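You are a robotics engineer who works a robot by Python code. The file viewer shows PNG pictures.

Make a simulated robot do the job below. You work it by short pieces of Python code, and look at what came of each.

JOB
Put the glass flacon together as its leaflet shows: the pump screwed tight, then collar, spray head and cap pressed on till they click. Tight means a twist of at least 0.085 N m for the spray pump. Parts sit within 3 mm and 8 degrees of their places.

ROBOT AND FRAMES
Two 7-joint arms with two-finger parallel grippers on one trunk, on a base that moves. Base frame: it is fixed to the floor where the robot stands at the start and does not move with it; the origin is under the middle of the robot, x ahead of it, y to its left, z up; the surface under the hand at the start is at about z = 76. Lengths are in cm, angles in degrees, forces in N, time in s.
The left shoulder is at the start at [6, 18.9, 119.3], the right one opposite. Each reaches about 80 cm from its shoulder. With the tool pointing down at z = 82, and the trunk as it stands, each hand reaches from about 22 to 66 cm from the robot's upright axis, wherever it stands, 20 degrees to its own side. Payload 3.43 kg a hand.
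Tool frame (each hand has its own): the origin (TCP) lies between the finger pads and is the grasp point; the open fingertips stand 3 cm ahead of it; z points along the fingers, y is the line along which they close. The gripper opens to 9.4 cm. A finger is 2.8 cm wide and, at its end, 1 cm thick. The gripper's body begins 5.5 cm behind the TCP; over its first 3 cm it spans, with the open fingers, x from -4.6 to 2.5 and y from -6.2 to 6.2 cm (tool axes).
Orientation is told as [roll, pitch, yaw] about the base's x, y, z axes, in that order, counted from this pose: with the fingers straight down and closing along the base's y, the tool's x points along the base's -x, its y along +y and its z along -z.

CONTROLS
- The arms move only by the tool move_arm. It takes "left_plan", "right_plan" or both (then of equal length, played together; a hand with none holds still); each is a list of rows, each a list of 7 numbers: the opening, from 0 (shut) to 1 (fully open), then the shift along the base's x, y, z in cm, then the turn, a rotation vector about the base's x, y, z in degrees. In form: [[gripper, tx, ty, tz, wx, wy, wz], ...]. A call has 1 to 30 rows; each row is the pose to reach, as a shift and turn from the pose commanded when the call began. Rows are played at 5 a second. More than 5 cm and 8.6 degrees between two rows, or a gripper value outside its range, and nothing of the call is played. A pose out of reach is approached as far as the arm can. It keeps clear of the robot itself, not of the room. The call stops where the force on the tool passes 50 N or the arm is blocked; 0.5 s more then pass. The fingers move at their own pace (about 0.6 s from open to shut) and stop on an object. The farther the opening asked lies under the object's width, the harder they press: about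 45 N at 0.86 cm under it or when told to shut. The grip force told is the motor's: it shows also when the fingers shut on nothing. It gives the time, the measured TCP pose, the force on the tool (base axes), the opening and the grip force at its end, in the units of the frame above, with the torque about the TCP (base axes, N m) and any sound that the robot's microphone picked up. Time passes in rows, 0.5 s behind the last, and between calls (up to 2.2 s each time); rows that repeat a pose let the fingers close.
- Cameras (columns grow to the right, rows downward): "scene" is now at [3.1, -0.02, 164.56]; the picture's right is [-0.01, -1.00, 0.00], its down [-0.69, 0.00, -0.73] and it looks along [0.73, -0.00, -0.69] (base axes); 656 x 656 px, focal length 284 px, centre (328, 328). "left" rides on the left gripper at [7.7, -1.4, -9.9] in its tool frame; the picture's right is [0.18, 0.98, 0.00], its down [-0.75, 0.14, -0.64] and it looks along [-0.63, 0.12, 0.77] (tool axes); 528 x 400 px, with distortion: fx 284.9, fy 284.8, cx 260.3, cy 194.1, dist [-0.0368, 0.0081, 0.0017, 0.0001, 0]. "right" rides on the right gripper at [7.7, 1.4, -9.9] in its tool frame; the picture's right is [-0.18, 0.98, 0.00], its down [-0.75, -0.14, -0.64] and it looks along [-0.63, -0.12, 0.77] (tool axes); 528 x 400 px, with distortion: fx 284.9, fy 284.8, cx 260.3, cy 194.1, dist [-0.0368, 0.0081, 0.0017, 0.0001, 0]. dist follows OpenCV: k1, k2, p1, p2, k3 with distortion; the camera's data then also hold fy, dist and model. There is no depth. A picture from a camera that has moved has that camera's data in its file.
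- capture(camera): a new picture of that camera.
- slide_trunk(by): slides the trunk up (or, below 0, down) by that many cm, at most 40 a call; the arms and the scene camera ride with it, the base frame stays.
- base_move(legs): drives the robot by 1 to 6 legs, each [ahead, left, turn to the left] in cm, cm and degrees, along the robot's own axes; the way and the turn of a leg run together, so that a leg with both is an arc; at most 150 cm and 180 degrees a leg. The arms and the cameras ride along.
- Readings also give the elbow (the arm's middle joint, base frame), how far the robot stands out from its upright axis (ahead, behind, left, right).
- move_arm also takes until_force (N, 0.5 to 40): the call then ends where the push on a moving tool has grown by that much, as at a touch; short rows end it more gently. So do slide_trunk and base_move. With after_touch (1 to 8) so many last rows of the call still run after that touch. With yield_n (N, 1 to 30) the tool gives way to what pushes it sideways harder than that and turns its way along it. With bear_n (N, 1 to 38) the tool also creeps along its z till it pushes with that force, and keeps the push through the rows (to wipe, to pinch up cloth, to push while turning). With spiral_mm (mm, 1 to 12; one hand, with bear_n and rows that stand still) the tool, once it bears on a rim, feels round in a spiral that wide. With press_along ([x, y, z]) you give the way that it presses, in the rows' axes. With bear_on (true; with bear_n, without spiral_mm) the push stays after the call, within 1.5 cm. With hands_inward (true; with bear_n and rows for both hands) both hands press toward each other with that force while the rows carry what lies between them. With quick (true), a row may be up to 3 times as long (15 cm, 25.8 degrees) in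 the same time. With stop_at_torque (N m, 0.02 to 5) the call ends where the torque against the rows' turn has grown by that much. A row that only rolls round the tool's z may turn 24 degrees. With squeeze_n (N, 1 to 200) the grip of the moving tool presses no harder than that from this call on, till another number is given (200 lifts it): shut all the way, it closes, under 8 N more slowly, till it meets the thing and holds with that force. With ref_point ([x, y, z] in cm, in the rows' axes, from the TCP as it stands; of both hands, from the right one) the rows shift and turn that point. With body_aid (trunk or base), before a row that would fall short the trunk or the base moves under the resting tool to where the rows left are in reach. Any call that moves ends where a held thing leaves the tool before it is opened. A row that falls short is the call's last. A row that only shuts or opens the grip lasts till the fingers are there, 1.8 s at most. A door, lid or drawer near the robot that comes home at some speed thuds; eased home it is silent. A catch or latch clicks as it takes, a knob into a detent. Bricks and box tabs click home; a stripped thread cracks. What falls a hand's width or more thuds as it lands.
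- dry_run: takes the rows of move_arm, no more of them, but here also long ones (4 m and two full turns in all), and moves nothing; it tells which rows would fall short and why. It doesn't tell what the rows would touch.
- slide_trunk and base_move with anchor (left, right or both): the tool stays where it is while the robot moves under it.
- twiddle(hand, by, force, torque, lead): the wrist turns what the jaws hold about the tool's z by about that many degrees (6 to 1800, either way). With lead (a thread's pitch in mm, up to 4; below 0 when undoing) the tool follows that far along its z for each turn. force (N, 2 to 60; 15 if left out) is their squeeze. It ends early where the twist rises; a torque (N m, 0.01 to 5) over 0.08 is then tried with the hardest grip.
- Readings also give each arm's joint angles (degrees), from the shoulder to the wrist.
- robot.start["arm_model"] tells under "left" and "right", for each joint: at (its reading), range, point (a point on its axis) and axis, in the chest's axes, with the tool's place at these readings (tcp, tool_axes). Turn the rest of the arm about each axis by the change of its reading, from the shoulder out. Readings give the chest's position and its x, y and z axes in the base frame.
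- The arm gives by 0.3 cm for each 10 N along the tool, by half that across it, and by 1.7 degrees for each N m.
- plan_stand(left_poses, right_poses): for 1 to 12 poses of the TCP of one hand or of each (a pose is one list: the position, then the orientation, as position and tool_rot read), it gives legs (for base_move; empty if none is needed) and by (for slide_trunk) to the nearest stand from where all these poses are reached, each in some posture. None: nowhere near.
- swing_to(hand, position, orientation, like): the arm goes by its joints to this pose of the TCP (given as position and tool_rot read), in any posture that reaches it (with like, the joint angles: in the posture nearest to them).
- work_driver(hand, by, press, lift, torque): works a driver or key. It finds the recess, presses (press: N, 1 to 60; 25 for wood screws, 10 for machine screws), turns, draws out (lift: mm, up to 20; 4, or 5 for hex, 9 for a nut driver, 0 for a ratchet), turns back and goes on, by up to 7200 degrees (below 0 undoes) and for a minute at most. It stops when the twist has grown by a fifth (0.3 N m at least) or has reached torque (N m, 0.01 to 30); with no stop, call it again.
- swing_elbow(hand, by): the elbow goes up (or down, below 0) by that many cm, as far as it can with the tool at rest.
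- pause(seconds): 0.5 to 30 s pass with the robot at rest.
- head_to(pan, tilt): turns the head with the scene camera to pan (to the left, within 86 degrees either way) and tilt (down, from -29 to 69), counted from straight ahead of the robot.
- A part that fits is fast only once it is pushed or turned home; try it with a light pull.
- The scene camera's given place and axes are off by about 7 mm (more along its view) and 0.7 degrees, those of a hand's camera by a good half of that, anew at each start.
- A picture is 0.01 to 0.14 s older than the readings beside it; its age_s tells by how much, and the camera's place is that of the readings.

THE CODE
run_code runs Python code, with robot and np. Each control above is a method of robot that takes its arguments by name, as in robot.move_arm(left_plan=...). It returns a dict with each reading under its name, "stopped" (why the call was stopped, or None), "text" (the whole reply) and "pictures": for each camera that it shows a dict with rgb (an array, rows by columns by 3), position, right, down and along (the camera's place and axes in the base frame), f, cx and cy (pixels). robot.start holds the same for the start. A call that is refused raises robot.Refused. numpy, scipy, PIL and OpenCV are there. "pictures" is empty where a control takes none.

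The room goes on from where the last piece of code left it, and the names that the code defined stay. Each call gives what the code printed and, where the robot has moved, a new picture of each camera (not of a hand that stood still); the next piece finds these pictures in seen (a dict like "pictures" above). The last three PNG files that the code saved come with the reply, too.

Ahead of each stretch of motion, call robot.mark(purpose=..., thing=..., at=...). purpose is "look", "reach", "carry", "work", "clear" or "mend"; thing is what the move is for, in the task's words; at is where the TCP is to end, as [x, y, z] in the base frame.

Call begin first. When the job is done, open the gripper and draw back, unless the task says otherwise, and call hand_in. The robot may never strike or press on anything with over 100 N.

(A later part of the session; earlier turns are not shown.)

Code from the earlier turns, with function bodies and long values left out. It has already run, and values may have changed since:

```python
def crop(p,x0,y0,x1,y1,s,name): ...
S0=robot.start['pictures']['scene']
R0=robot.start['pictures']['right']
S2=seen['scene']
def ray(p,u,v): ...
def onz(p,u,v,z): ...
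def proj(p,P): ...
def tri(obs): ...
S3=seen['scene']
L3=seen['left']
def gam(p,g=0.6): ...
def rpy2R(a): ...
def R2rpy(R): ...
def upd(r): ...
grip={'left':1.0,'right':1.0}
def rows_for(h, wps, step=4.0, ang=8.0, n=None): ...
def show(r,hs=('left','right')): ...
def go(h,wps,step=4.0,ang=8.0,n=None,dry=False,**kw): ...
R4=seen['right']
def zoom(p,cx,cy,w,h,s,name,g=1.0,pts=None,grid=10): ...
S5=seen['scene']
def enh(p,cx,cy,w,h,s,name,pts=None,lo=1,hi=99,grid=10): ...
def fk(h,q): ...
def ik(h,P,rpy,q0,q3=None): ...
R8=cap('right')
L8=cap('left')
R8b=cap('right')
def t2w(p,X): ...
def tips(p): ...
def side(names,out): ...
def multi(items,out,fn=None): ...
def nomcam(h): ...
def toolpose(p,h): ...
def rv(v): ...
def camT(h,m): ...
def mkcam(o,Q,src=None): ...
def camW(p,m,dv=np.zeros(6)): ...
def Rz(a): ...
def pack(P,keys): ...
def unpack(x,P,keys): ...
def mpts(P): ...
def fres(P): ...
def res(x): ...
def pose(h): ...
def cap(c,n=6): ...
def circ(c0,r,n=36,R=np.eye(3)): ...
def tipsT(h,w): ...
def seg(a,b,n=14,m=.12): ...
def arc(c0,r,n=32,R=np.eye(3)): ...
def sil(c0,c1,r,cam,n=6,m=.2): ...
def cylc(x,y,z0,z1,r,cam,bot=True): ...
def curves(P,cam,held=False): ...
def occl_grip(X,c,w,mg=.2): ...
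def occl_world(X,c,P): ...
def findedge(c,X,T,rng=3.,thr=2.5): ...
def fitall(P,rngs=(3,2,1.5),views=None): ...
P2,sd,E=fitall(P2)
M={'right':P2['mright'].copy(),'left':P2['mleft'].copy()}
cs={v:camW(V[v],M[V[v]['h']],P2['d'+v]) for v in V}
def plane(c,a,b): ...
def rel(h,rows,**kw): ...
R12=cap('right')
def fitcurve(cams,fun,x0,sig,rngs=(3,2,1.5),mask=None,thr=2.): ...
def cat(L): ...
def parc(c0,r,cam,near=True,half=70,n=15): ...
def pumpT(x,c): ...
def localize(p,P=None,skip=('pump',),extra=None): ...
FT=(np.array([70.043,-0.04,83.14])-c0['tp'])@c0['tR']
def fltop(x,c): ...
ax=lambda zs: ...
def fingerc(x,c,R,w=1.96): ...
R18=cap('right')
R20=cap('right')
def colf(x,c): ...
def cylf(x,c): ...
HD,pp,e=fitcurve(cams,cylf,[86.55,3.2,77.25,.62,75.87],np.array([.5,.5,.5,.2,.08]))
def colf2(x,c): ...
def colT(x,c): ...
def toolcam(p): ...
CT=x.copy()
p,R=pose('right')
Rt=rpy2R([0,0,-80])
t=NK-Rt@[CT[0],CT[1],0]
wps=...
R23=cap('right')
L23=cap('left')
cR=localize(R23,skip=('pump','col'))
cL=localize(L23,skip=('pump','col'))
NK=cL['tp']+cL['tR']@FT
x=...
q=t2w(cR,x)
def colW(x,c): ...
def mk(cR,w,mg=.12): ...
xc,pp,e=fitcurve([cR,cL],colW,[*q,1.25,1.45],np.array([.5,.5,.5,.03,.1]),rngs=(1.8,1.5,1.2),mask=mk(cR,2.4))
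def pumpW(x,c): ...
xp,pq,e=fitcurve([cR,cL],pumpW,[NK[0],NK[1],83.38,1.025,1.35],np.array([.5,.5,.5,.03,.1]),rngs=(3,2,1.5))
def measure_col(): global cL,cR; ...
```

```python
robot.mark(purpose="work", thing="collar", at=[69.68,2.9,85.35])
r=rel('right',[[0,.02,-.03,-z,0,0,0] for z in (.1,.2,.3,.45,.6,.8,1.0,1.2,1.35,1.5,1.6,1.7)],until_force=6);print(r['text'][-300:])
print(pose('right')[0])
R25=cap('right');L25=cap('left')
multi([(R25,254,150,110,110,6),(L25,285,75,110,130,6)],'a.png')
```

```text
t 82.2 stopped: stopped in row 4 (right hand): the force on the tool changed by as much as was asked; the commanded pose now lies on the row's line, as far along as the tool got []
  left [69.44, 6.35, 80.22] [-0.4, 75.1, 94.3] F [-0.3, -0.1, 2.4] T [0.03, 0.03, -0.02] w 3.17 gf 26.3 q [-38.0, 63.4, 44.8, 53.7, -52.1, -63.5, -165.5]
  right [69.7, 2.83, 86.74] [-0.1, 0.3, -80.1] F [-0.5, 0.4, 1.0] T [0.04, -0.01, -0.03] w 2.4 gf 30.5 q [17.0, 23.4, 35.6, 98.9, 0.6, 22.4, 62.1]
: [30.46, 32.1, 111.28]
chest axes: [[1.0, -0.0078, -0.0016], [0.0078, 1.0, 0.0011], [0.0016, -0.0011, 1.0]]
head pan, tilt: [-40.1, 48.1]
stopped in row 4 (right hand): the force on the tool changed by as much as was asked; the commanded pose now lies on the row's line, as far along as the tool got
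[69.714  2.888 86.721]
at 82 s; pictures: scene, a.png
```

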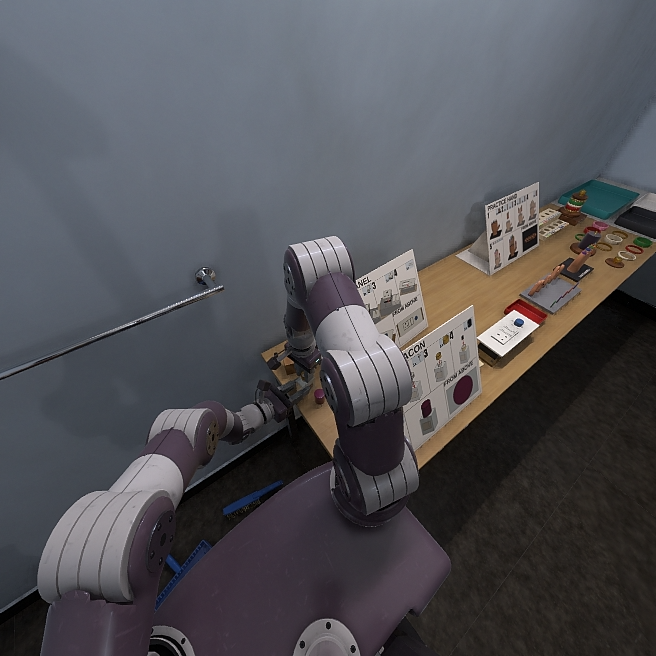

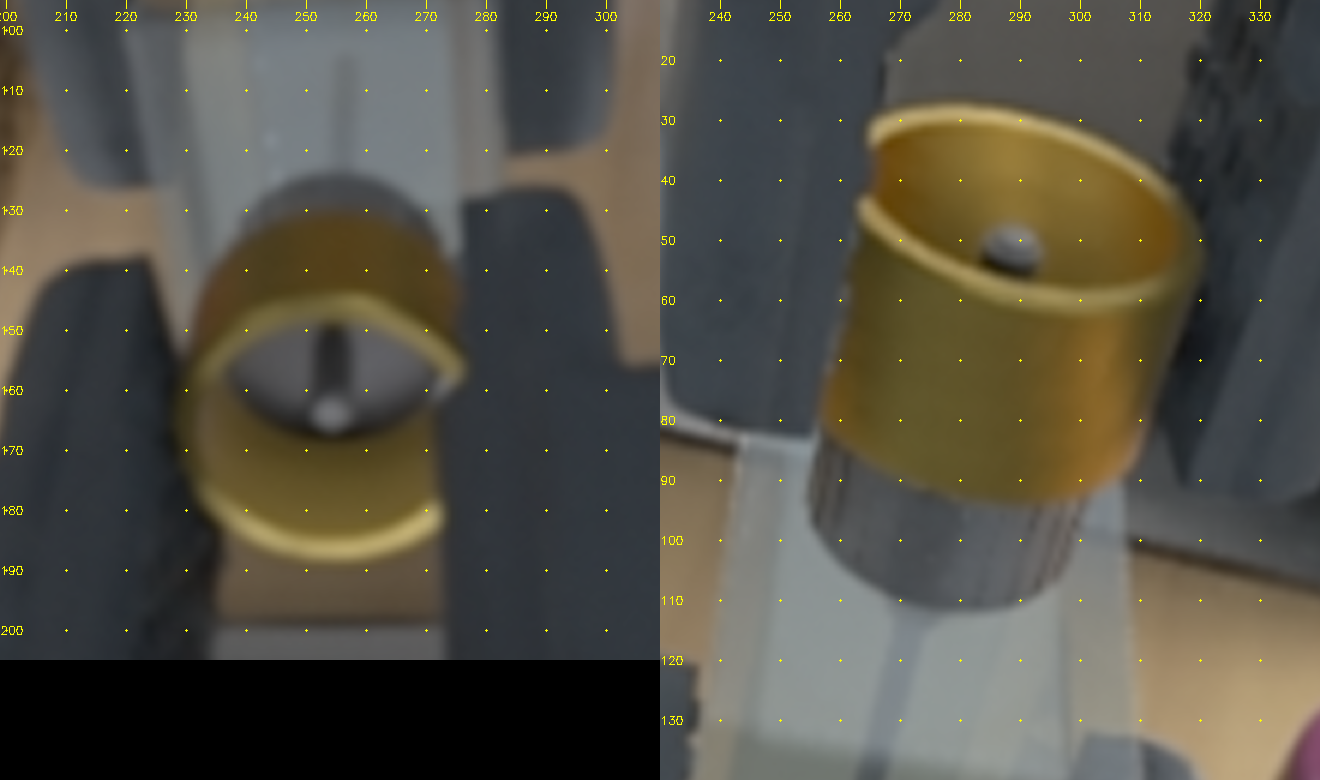

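```python
def extra(r): print({k:v for k,v in r.items() if (not k.startswith(('left_','right_','chest','trunk','robot x','stands','head')) or 'mean' in k) and k not in('text','pictures')})
r=rel('right',[[0,0,0,0,0,0,0]]*3,bear_n=22,spiral_mm=2);extra(r)
print(pose('right')[0],R2rpy(pose('right')[1]))
R26=cap('right');L26=cap('left')
multi([(R26,254,150,110,110,6),(L26,285,85,110,130,6)],'a.png')
```

```text
t 85.3 stopped: stopped in row 3 (right hand): it sank and bears again, or is held from two sides; the commanded pose is now the measured one [('heard', 'snap')]
  left [69.46, 6.35, 80.17] [-0.5, 75.2, 94.1] F [0.8, -0.1, 0.6] T [-0.01, -0.01, -0.01] w 3.17 gf 26.5 q [-38.0, 63.4, 44.7, 53.6, -52.1, -63.4, -165.4]
  right [69.66, 2.85, 85.51] [0.1, 0.1, -80.0] F [1.2, -0.3, 0.7] T [-0.01, -0.01, 0.04] w 2.37 gf 30.7 q [16.8, 24.9, 36.4, 98.2, 0.4, 20.3, 62.4]
{'stopped': 'stopped in row 3 (right hand): it sank and bears again, or is held from two sides; the commanded pose is now the measured one', 'time': 85.3, 'left_mean force': [1.14, -1.62, 0.32], 'right_mean force': [-1.17, 1.79, 5.99], "right joints allow a turn about the tool's z of": [110.0, -230.0], 'the right tool went since the first touch': [0.0, 0.05, -0.2], 'heard': 'snap', 'stopped in row 3 (right hand)': 'it sank and bears again, or is held from two sides; the commanded pose is now the measured one'}
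[69.59   2.95  85.457] [  0.064   0.108 -79.894]
at 85 s; pictures: scene, right, a.png
```

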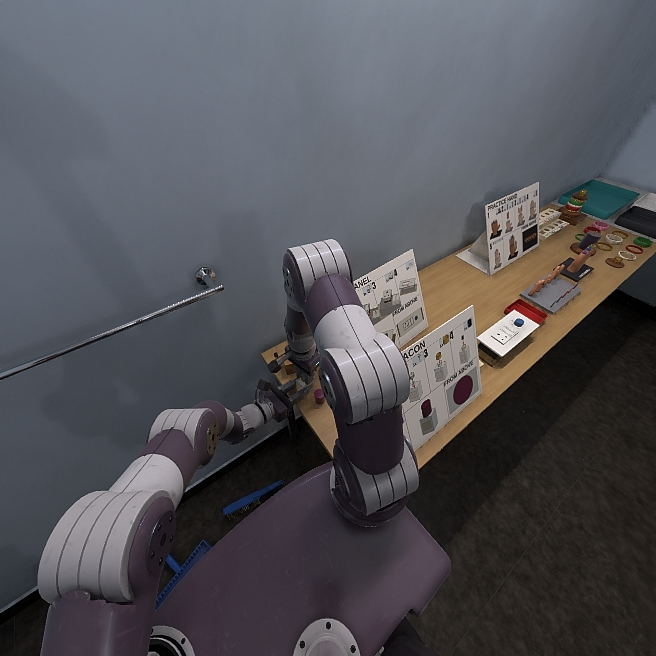

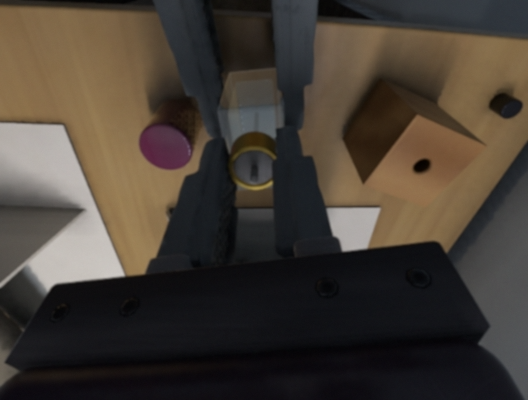

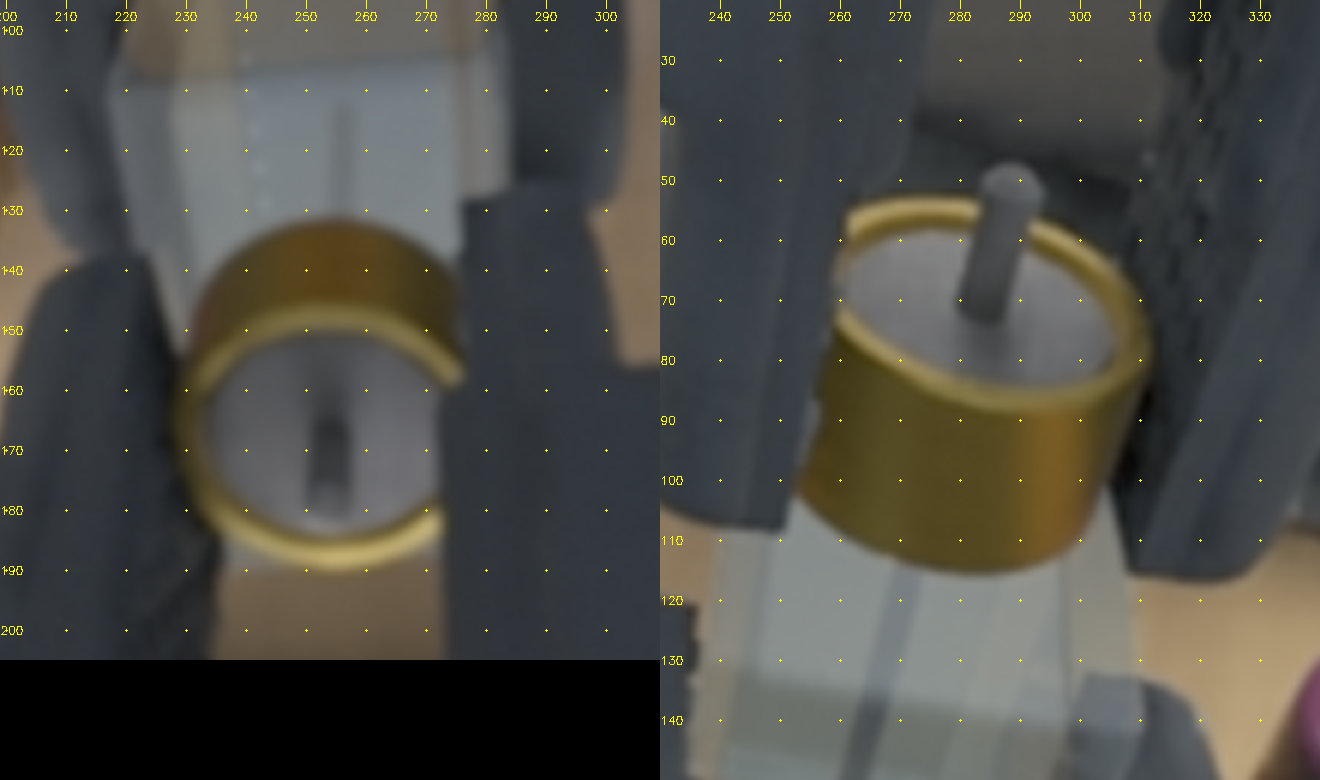

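```python
robot.mark(purpose="work", thing="collar, light pull", at=[69.62,2.92,85.65])
r=rel('right',[[0,0,0,.1,0,0,0]]+[[0,0,0,.18,0,0,0]]*3);extra(r)
print(pose('right')[0])
L27=cap('left')
multi([(L26,285,85,90,100,7),(L27,285,85,90,100,7)],'a.png')
```

```text
t 86.2 stopped: None []
  left [69.5, 6.36, 80.2] [-0.6, 75.6, 94.0] F [0.3, 1.3, 3.2] T [-0.09, -0.02, -0.01] w 3.17 gf 26.5 q [-38.0, 63.5, 44.8, 53.5, -52.1, -63.6, -165.5]
  right [69.7, 2.88, 85.56] [0.1, 0.0, -80.0] F [-0.1, -0.6, -4.4] T [-0.12, 0.01, 0.04] w 2.37 gf 31.6 q [16.7, 24.8, 36.4, 98.2, -0.1, 20.3, 62.9]
{'stopped': None, 'time': 86.2, 'left_mean force': [0.9, 1.3, 3.33], 'right_mean force': [-0.32, -0.95, -4.36], "right joints allow a turn about the tool's z of": [110.0, -230.0]}
[69.668  2.832 85.531]
at 86 s; pictures: scene, a.png
```

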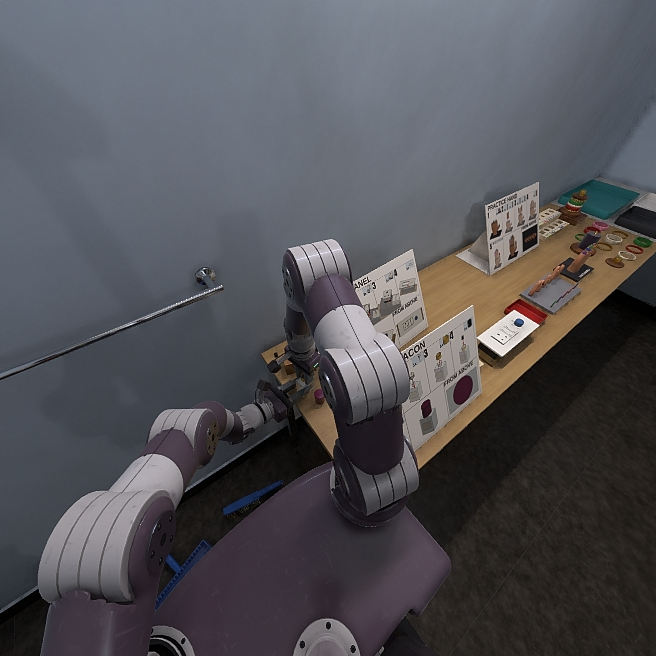

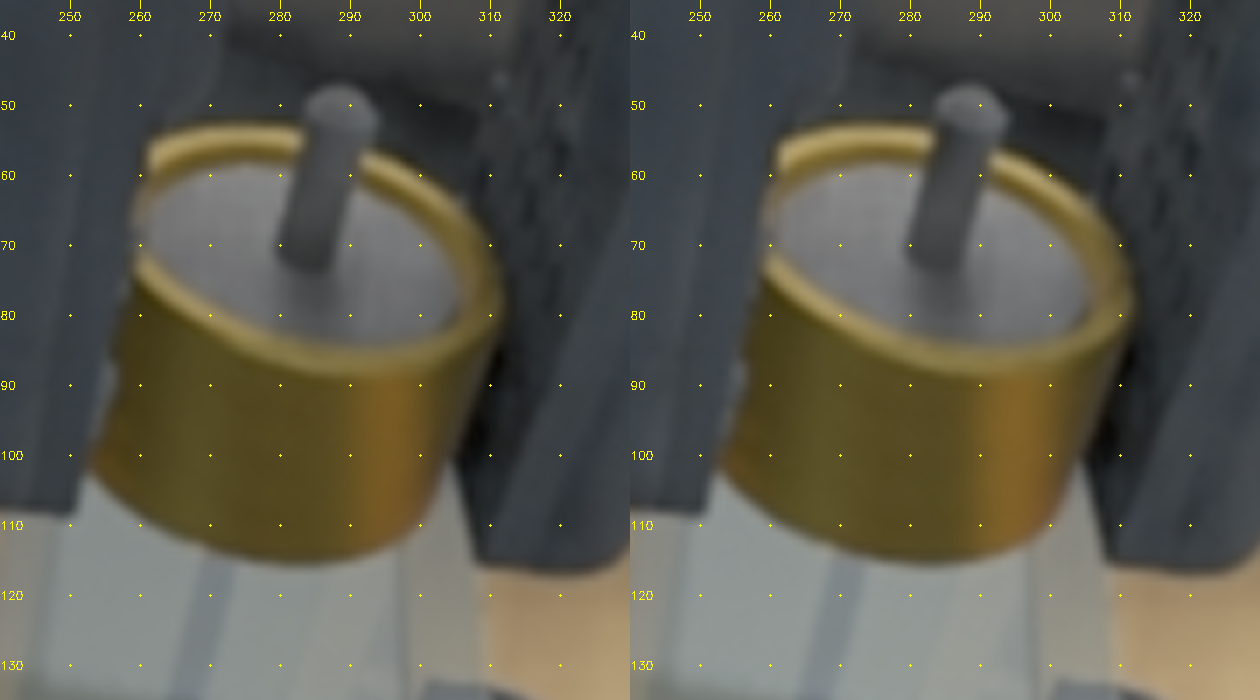

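```python
S27=cap('scene',10)
multi([(S2,625,505,62,62,9),(R0,35,300,70,140,5),(S27,460,335,40,50,12)],'a.png')
cR=localize(R26,skip=('pump','col'))
multi([(R26,505,105,44,44,9),(R18,468,160,44,44,9),(L8,44,100,44,44,9)],'b.png','enh')
# wall
print([onz(cs['R8b'],u,v,z) for u,v,z in[(340,42,8),(520,20,8)]],[onz(camW(R4|{'h':'right','f32':None},M['right']),u,v,8) for u,v in[(397,5),(368,100)]])
print([onz(L3,u,v,8) for u,v in[(5,90),(200,131),(430,184)]],[onz(L3,u,v,0) for u,v in[(5,75),(200,116),(420,170)]])
print(P2['tb'])
print('rail',tri([(S3,221,261),(S5,233,312),(S27,222,289)]),tri([(S0,289,260),(S3,210,251),(S5,215,299),(S27,206,275)]))
zoom(R8b,300,160,200,140,6,'c.png',.6)
```

```text
loc right 245 [ 0.14  -0.078  0.017 -0.031  0.039 -0.095]
[array([93.094, 22.24 ,  8.   ]), array([96.088, 72.721,  8.   ])] [array([93.241, 18.27 ,  8.   ]), array([ 90.837, -11.367,   8.   ])]
[array([ 90.403, -25.312,   8.   ]), array([94.786, 42.804,  8.   ]), array([102.189, 142.396,   8.   ])] [array([ 88.498, -29.925,   0.   ]), array([92.622, 41.38 , -0.   ]), array([100.693, 140.489,  -0.   ])]
[90.883  6.802]
rail (array([ 85.323,  12.27 , 112.934]), [array([1.2, 0.1]), array([-1.4,  0.8]), array([ 0.1, -0.9])]) (array([ 91.999,  13.107, 113.393]), [array([ 0. , -0.1]), array([-0.4,  0.4]), array([1. , 0.2]), array([-0.5, -0.7])])
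at 86 s; pictures: a.png, b.png, c.png
```

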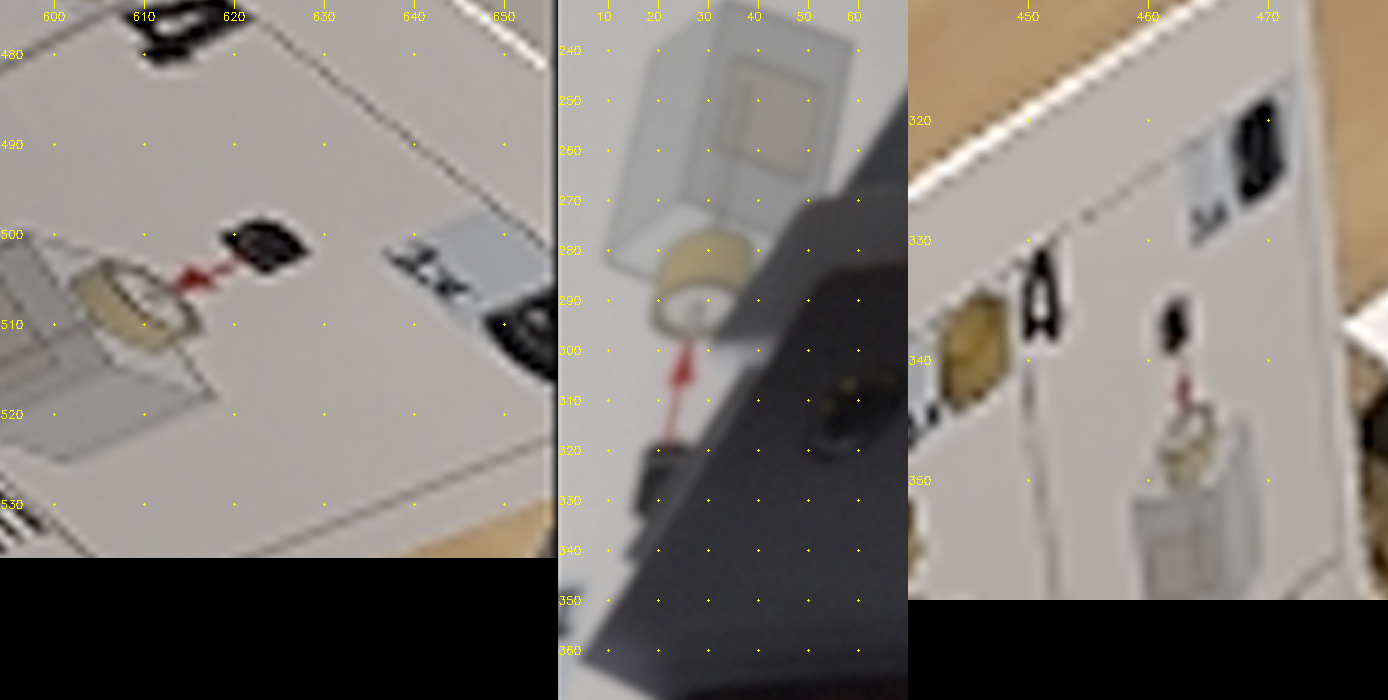

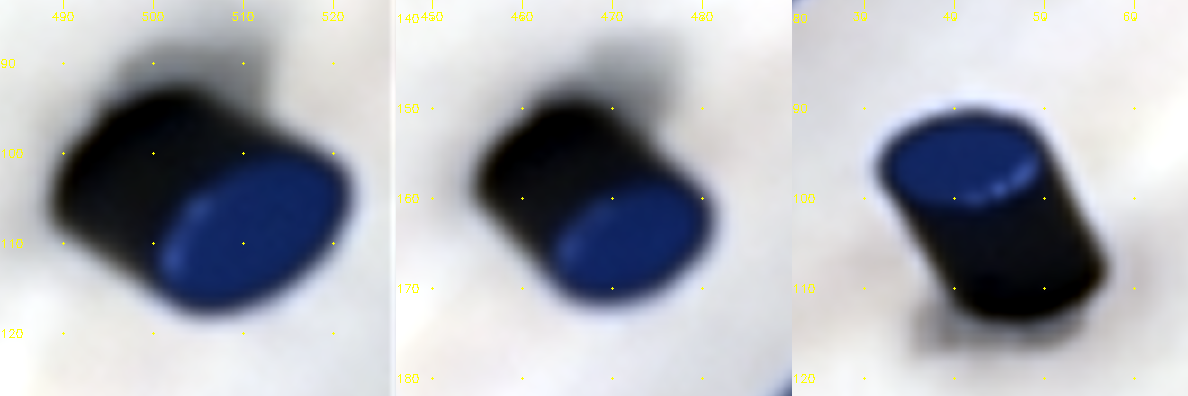

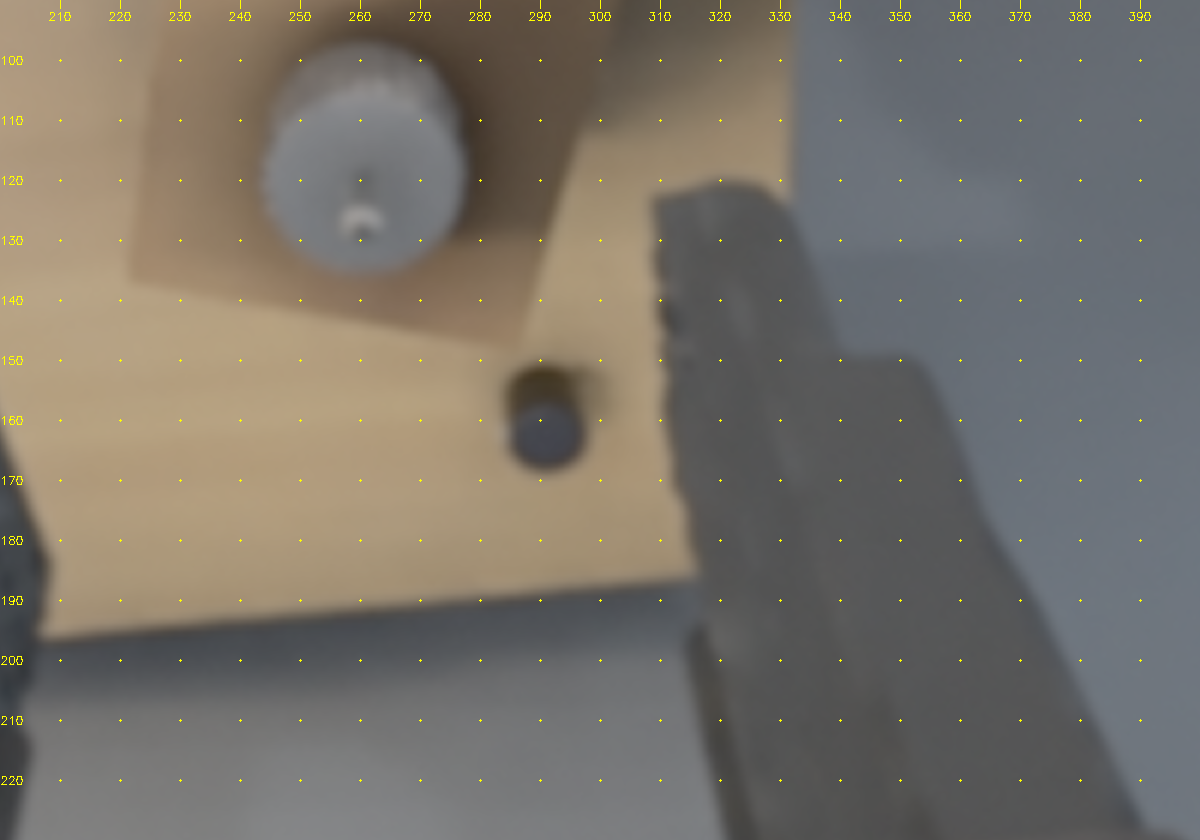

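```python
p,R=pose('right');RH=rpy2R([0,-6,-4]);g=3.3/9.4
tipz=lambda z:np.array([HD[0],HD[1],z])-RH@[0,0,3]
wps=[(p+[0,0,-.12],None,g),(p+[0,0,-.12],None,g),(p+[0,0,2.2],None,g),(p+[1,0,3.2],[0,0,-74],g),([81.5,3.1,88.3],[0,-5,-12],.3),(tipz(84)+[-1.5,0,0],RH,.27),(tipz(82)+[-.3,0,0],RH,.27),(tipz(80),RH,.27),(tipz(78.6),RH,.27)]
go('right',wps,step=2.6,dry=True)
robot.mark(purpose="reach", thing="spray head", at=list(tipz(76.4)))
r=go('right',wps,step=2.6)
R28=cap('right',10);L28=cap('left');cR=localize(R28,skip=('pump','col'));print(cR['tp'],R2rpy(cR['tR']),t2w(cR,[0,0,3]))
x,pp,e=fitcurve([cR],cylf,HD,np.array([.5,.5,.02,.02,.02]),rngs=(4,2,1.5));print(x,e)
multi([(R28,254,140,110,110,6,pp[0]),(R28,254,138,40,40,16)],'a.png')
multi([(L28,285,85,90,100,7)],'b.png')
```

```text
17 every row is in reach
t 90.1 stopped: None []
  right [86.26, 3.05, 81.75] [0.2, -6.0, -4.0] F [-0.3, 0.7, 0.7] T [0.0, 0.0, 0.04] w 2.7 gf 0.0 q [11.3, 53.7, 22.7, 64.4, 1.8, 33.2, -9.2]
loc right 132 [-0.019  0.005  0.088  0.032 -0.186  0.012]
[86.139  3.237 81.714] [ 0.2   -6.265 -3.937] [86.466  3.225 78.732]
[86.502  3.186 77.296  0.607 75.837] 0.5226630180970631
at 90 s; pictures: scene, right, a.png, b.png
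```

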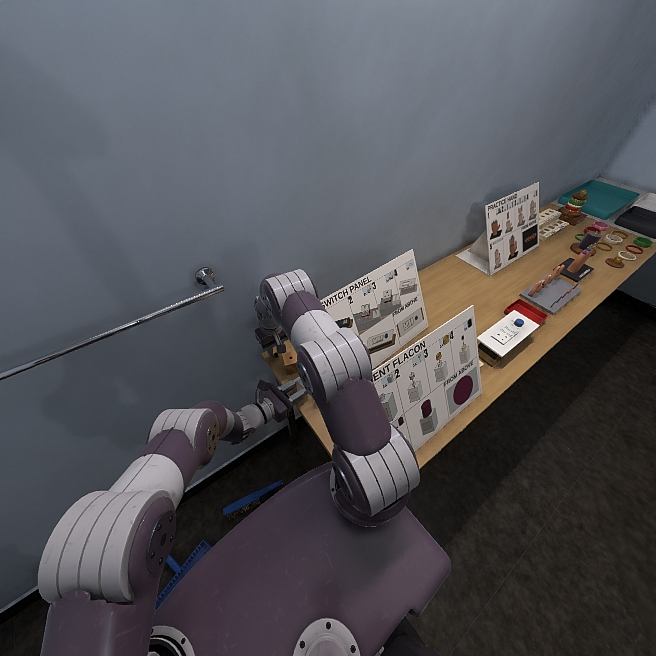

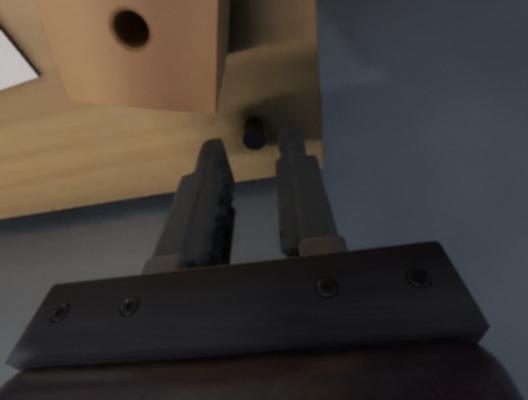

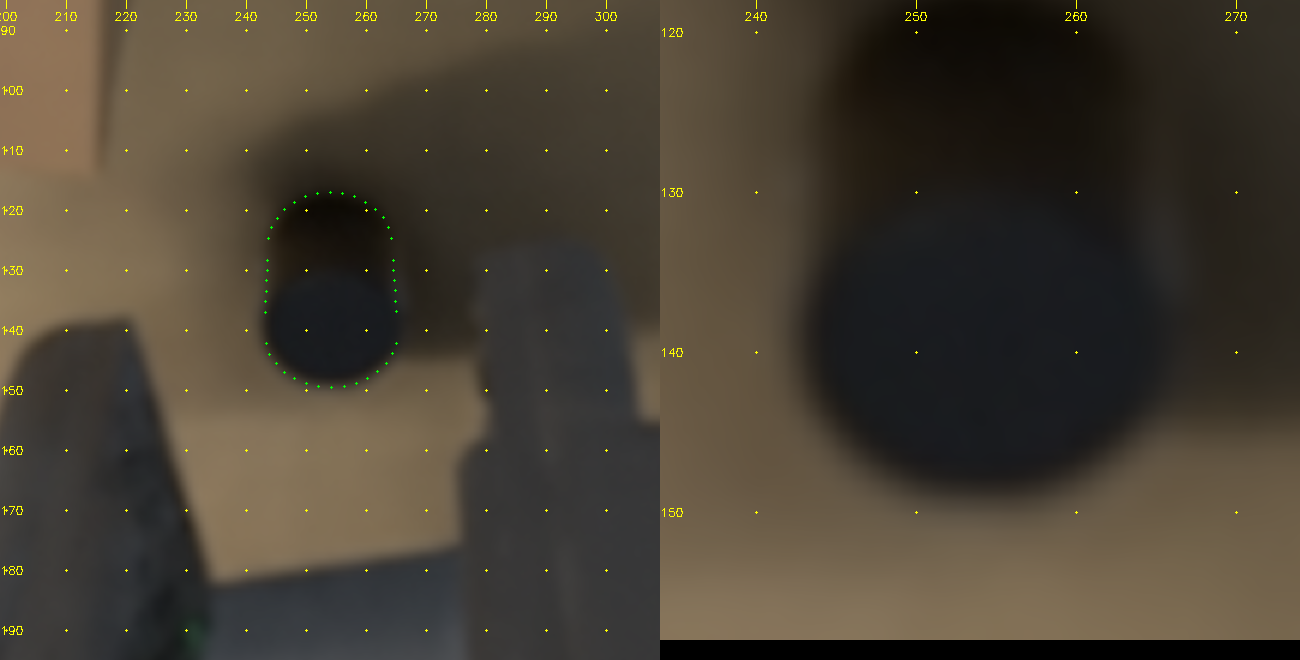

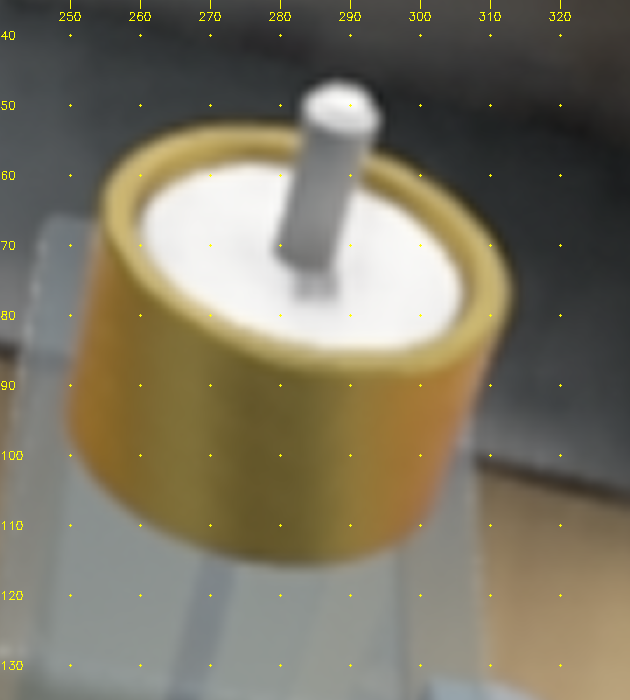

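```python
R28=cap('right',30);S28=cap('scene',10)
def dark(p,cx,cy,w,s,name,top):
    zoom({'rgb':p['rgb'],'f32':np.clip(p['f32']*255/top,0,255).astype(np.float32)},cx,cy,w,w,s,name,.8)
L=[(R28,254,134,44,70),(R8b,291,160,30,130),(R8,291,161,30,130),(R12 ,295,185,44,90)]
for i,(p,a,b,w,t) in enumerate(L[:3]):dark(p,a,b,w,440/w,f'/tmp/d{i}.bmp',t)
side([f'/tmp/d{i}.bmp' for i in range(3)],'a.png')
L=[(L8,44,101,36,120),(R26,505,105,44,90),(R20,392,228,32,100)]
for i,(p,a,b,w,t) in enumerate(L[:3]):dark(p,a,b,w,440/w,f'/tmp/d{i}.bmp',t)
side([f'/tmp/d{i}.bmp' for i in range(3)],'b.png')
zoom(S28,425,375,120,140,8,'c.png',.8,grid=0)
```

```text
at 90 s; pictures: a.png, b.png, c.png
```

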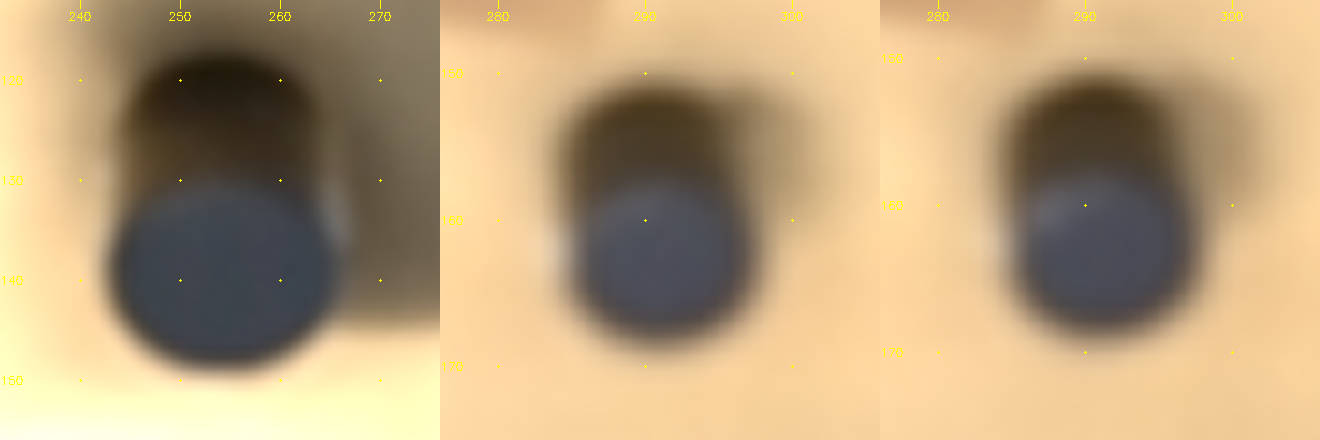

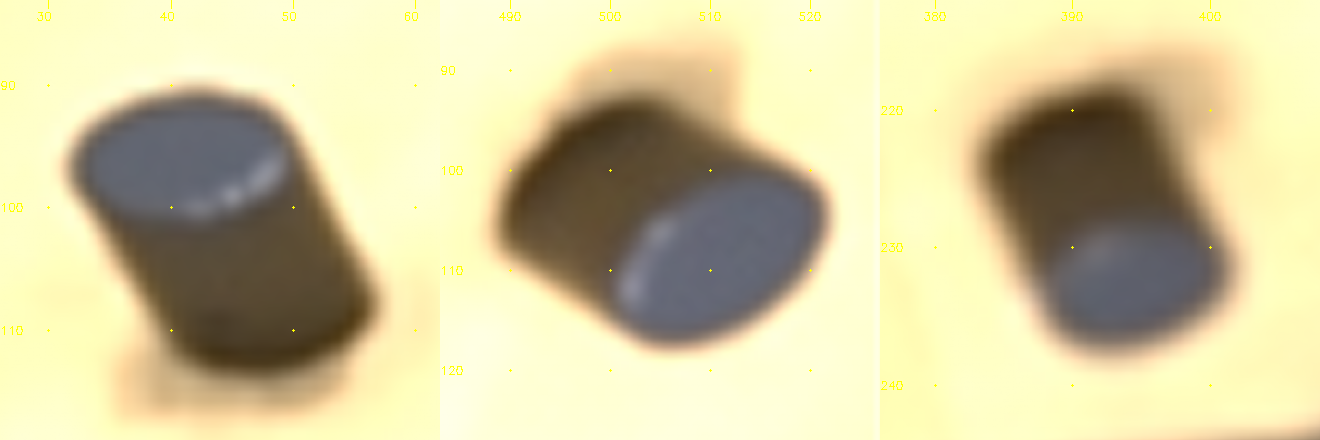

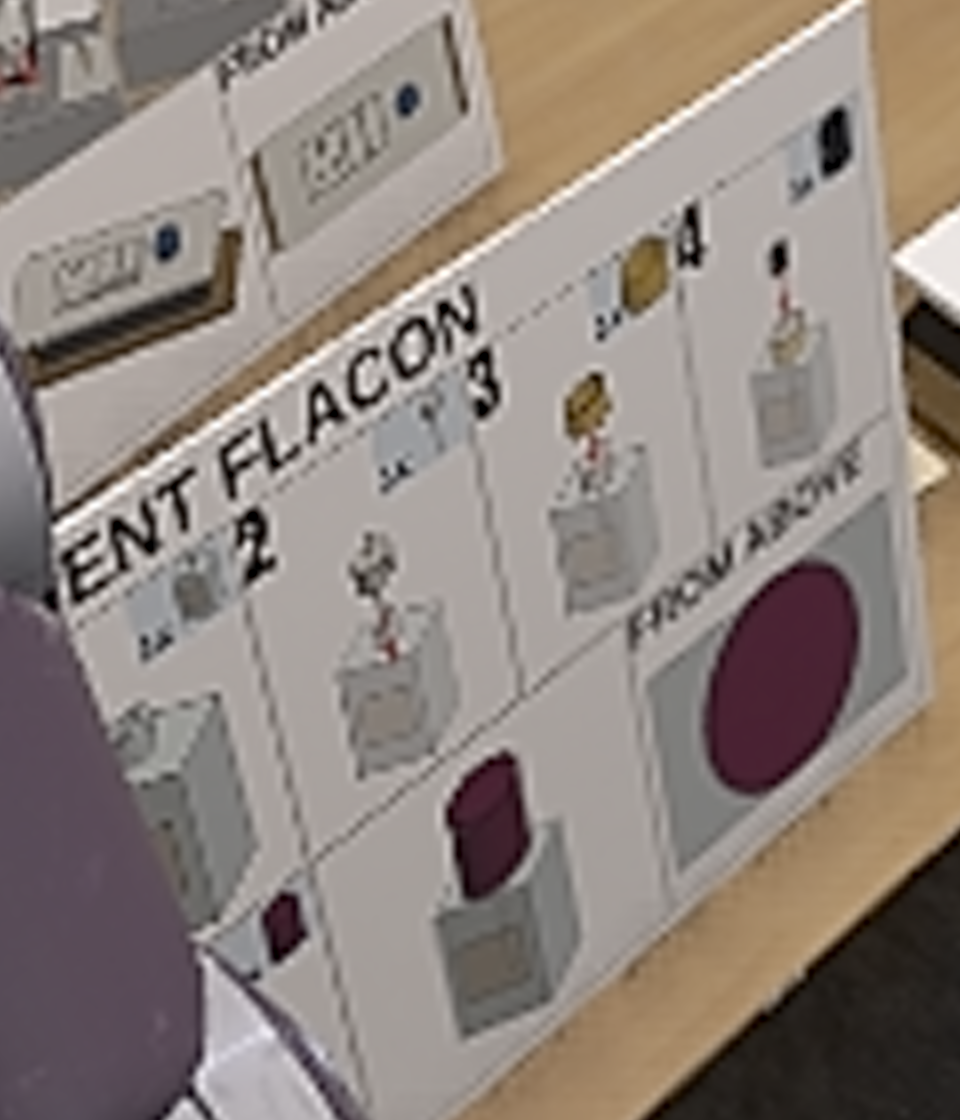

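```python
robot.mark(purpose="reach", thing="spray head", at=list(tipz(76.45)))
d=np.array([.06,-.04,-2.24,0,0,0]);g=grip['right']
r=rel('right',[[g,*(d*s)] for s in(.35,.7,.9,1)],until_force=5)
if r['stopped'] is None:
    r=rel('right',[[0,0,0,0,0,0,0]],squeeze_n=28)
R29=cap('right',12);cR=localize(R29,skip=('pump','col','head'));print(cR['tp'],R2rpy(cR['tR']),t2w(cR,[0,0,3]),pose('right')[0])
dark(R29,254,155,70,10,'a.png',110)
```

```text
t 91.6 stopped: None []
  left [69.45, 6.35, 80.16] [-0.4, 75.3, 94.2] F [-0.8, 1.5, 3.2] T [0.01, 0.01, -0.02] w 3.17 gf 26.1 q [-38.1, 63.4, 44.8, 53.6, -52.1, -63.4, -165.5]
  right [86.44, 3.2, 79.41] [0.2, -6.1, -4.0] F [-0.1, -0.2, 1.0] T [0.01, -0.01, 0.01] w 2.7 gf 0.0 q [11.3, 57.2, 22.7, 62.2, 1.9, 31.8, -9.2]
t 92.7 stopped: None []
  left [69.45, 6.34, 80.16] [-0.4, 75.3, 94.2] F [-0.1, 0.8, 3.4] T [0.0, -0.03, 0.03] w 3.17 gf 26.4 q [-38.1, 63.4, 44.8, 53.6, -52.1, -63.4, -165.5]
  right [86.49, 3.16, 79.41] [0.4, -5.8, -3.9] F [-1.0, 1.0, -0.4] T [0.0, 0.02, -0.03] w 1.3 gf 23.3 q [11.4, 57.5, 22.5, 61.8, 2.2, 32.4, -9.6]
loc right 62 [-0.087  0.121 -0.044 -0.066 -0.286 -0.013]
[86.316  3.192 79.494] [ 0.436 -6.106 -3.886] [86.635  3.194 76.511] [86.42   3.089 79.513]
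at 93 s; pictures: scene, right, a.png
```

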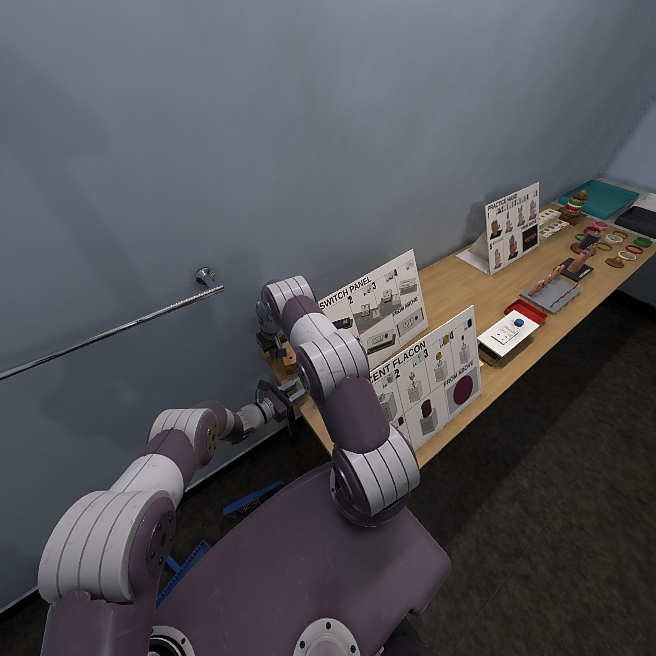

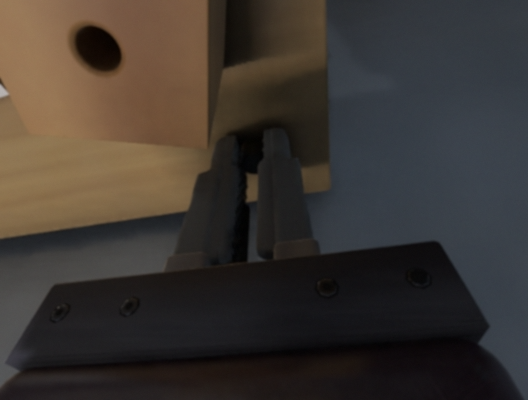

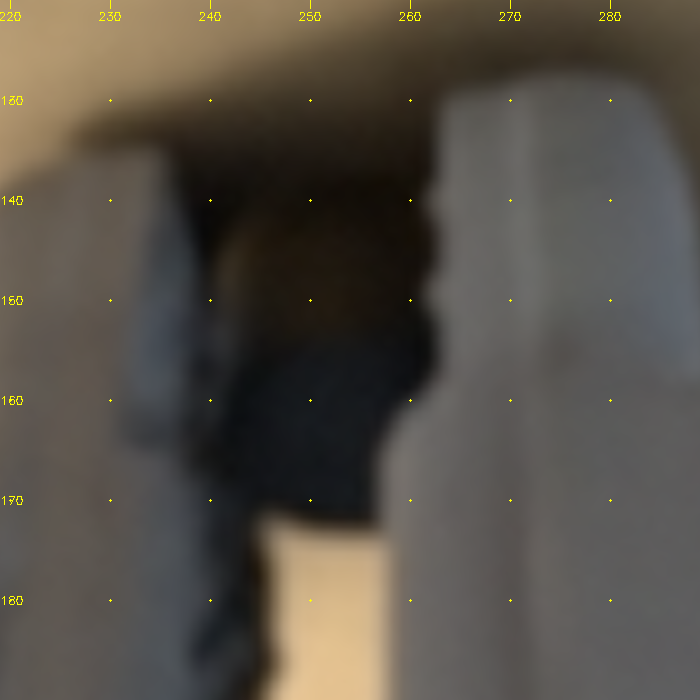

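```python
p,R=pose('right');RP=rpy2R([0,-6,-108]);HB=np.array([.17,-.02,3.5])
ST=np.array([69.675,2.9,84.38]);t=ST-RP@HB;print(t)
wps=[(p+[0,0,1],None,None),(p+[-.3,0,4.5],None,None),(p+[-1.4,0,7.6],None,None),([82.5,3.1,89],[0,-6,-10],None),([t[0]+1.2,t[1],89.3],[0,-6,-100],None),([t[0]+.1,t[1],89],RP,None),([t[0],t[1],t[2]+.65],RP,None)]
go('right',wps,step=2.5,dry=True)
robot.mark(purpose="carry", thing="spray head", at=list(t))
r=go('right',wps,step=2.5)
R30=cap('right',10);L30=cap('left',10);cR=localize(R30,skip=('pump','col','head'));cL=localize(L30,skip=('pump','col','head'));NK=cL['tp']+cL['tR']@FT
print(cR['tp'],R2rpy(cR['tR']),t2w(cR,HB),NK)
multi([(R30,254,145,70,80,9),(L30,290,50,80,100,9)],'a.png')
```

```text
[69.755  3.081 87.879]
22 every row is in reach
t 97.6 stopped: None []
  right [69.75, 3.25, 88.52] [-0.6, -6.2, -108.1] F [-0.5, 0.6, 0.3] T [0.01, -0.03, -0.02] w 1.3 gf 23.4 q [12.5, 18.5, 39.3, 96.4, -13.5, 27.4, 107.3]
loc right 141 [ 0.176  0.009 -0.02  -0.002  0.179 -0.032]
loc left 142 [ 0.041 -0.036 -0.005  0.005  0.018  0.003]
[69.779  3.255 88.507] [  -0.646   -6.23  -108.076] [69.657  3.073 85.009] [69.733  2.848 83.103]
at 98 s; pictures: scene, right, a.png
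```

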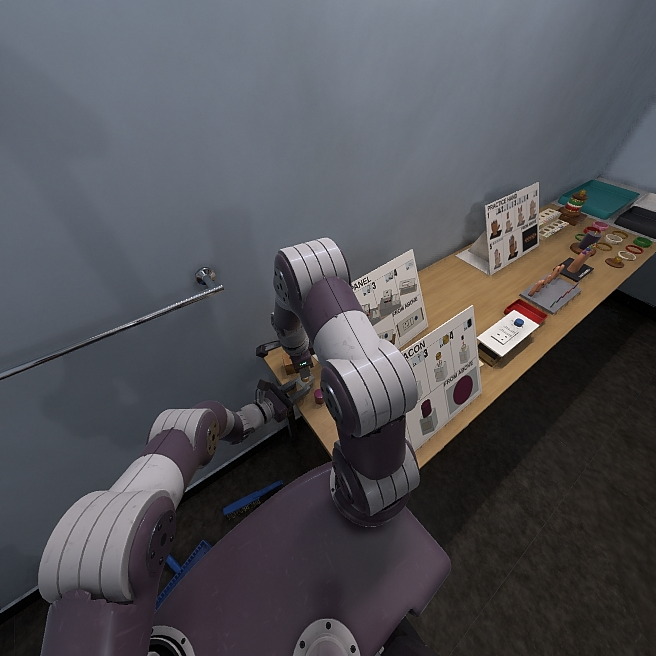

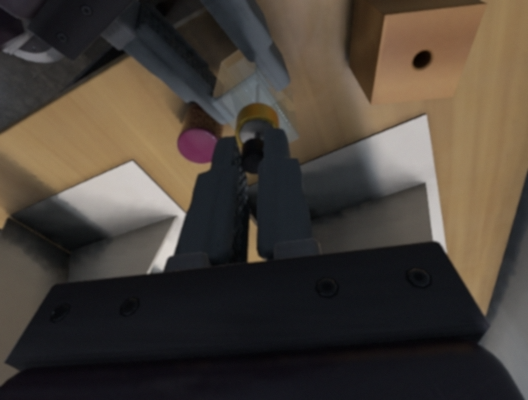

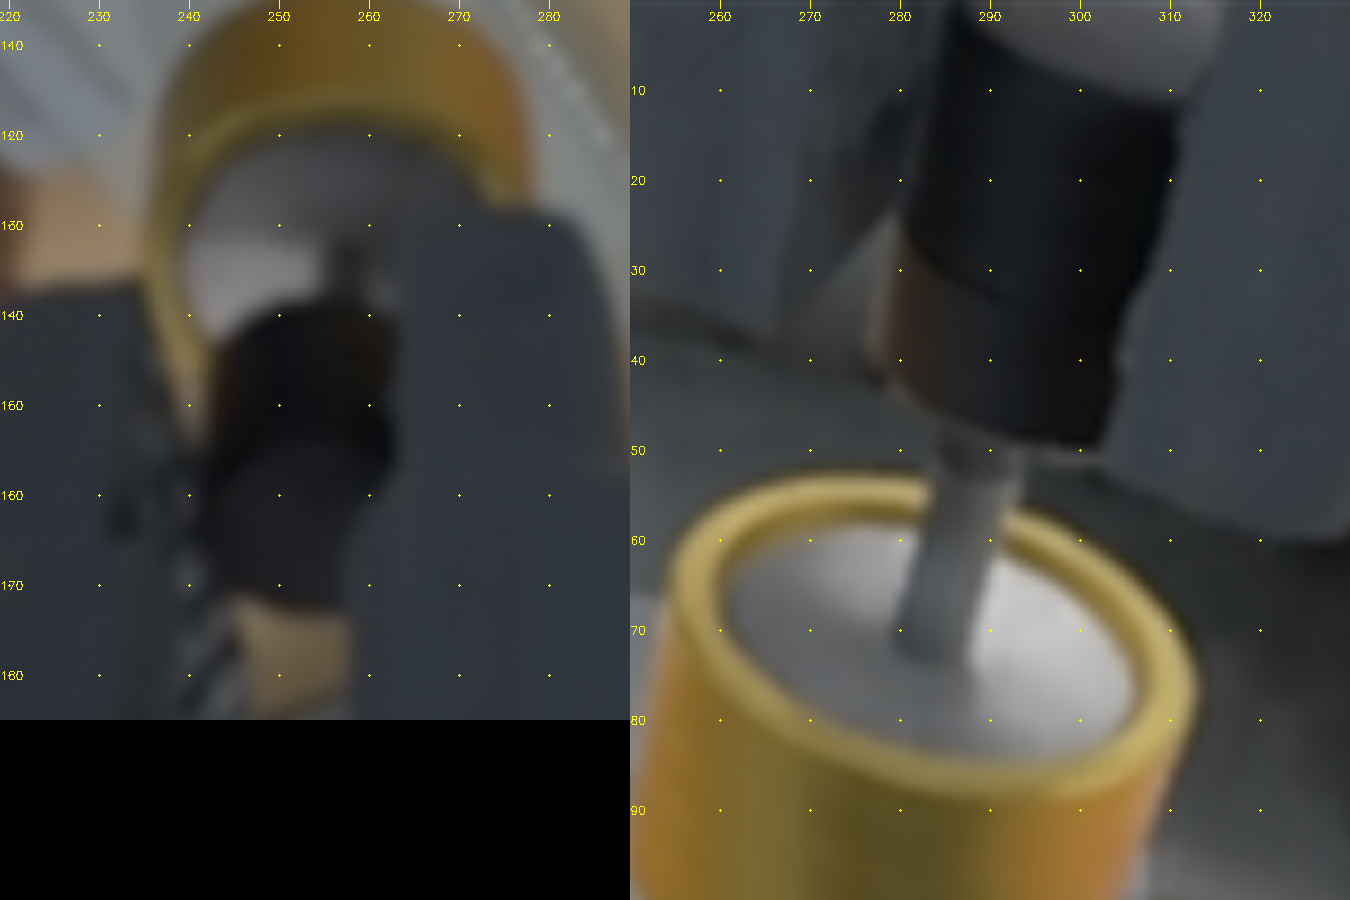

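```python
def shifted(c,d): return dict(c,position=c['position']+d,tp=c['tp']+d)
def ringW(x,c):
    o=c['position'];L=[arc([x[0],x[1],x[2]],1.257,60),parc([x[0],x[1],x[2]-x[3]],1.257,o,True,70),sil([x[0],x[1],x[2]-x[3]],[x[0],x[1],x[2]],1.257,o),parc([x[0],x[1],x[2]],1.042,o,True,60)]
    return cat(L)
cL28=localize(L28,skip=('pump','col','head'));NK28=cL28['tp']+cL28['tR']@FT
RG,pp,e=fitcurve([cL28],ringW,[NK28[0],NK28[1],83.5,1.42],np.array([.3,.01,.3,.1]),rngs=(2,1.5,1.2));print('ring (left only)',NK28,RG,e)
o,d=ray(cL28,288.6,50.5);print('stem top',o+d*(RG[1]-o[1])/d[1])
RGT=(RG[:3]-cL28['tp'])@cL28['tR']
def measure_head(a,b,HB):
    cR=localize(a,skip=('pump','col','head'));cL=localize(b,skip=('pump','col','head'))
    rg=t2w(cL,RGT);q=t2w(cR,HB)
    def nohead(X,c):
        o=c['position'];T=np.linspace(.7,1,80)[None,:,None];Y=o+(X[:,None]-o)*T
        return ~((np.hypot(Y[...,0]-q[0],Y[...,1]-q[1])<.85)&(Y[...,2]>q[2]-.1)&(Y[...,2]<q[2]+1.6)).any(1)
    m=lambda X,c:mk(cR,a['w'],.15)(X,c)&nohead(X,c)
    xl,p1,e1=fitcurve([cL],ringW,[*rg,RG[3]],np.array([.3,.01,.3,.005]),rngs=(1.8,1.2),mask=m)
    xr,p0,e0=fitcurve([cR],ringW,[*rg,RG[3]],np.array([.1,.1,.05,.005]),rngs=(2,1.5,1.2),mask=m)
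    print('ring',rg,xl,e1,xr,e0)
    cR=shifted(cR,xl[:3]-xr[:3]);q=t2w(cR,HB)
    def headW(x,c):
        o=c['position'];B=np.array(x[:3]);Tp=B+[x[5],x[6],x[4]]
        return cat([parc(B,x[3],o,True,75,21),parc(Tp,x[3]-.02,o,c is cL,40,11),sil(B,Tp,x[3],o,8,.1)])
    xh,ph,e=fitcurve([cR,cL],headW,[*q,.67,1.35,0,0],np.array([.3,.3,.3,.05,.1,.01,.01]),rngs=(3,2,1.5),mask=mk(cR,a['w']+.1,.05),thr=1.5)
    print('head',q,xh,e,'off',xl[:2]-xh[:2],'in tool',(xh[:3]-cR['tp'])@cR['tR'],R2rpy(cR['tR']))
    multi([(a,254,145,70,80,9,np.vstack([p0[0],ph[0]])),(b,290,55,80,110,8,np.vstack([p1[0],ph[1]]))],'a.png')
    return xl,xh,cR
xl,xh,cR=measure_head(R30,L30,HB)
```

```text
loc left 152 [ 0.034 -0.042 -0.003  0.006  0.007  0.036]
ring (left only) [69.719  2.875 83.102] [69.698  2.958 83.62   1.446] 0.4829957374707807
stem top [69.721  2.958 84.464]
loc right 141 [ 0.176  0.009 -0.02  -0.002  0.179 -0.032]
loc left 142 [ 0.041 -0.036 -0.005  0.005  0.018  0.003]
ring [69.713  2.931 83.622] [69.715  2.934 83.621  1.444] 0.4184338347494653 [69.631  2.739 83.196  1.443] 0.7655949811998268
head [69.741  3.267 85.434] [69.706  3.148 85.262  0.662  1.296 -0.     0.001] 0.2993130390695115 off [ 0.009 -0.214] in tool [ 0.065 -0.014  3.685] [  -0.646   -6.23  -108.076]
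at 98 s; pictures: a.png
```

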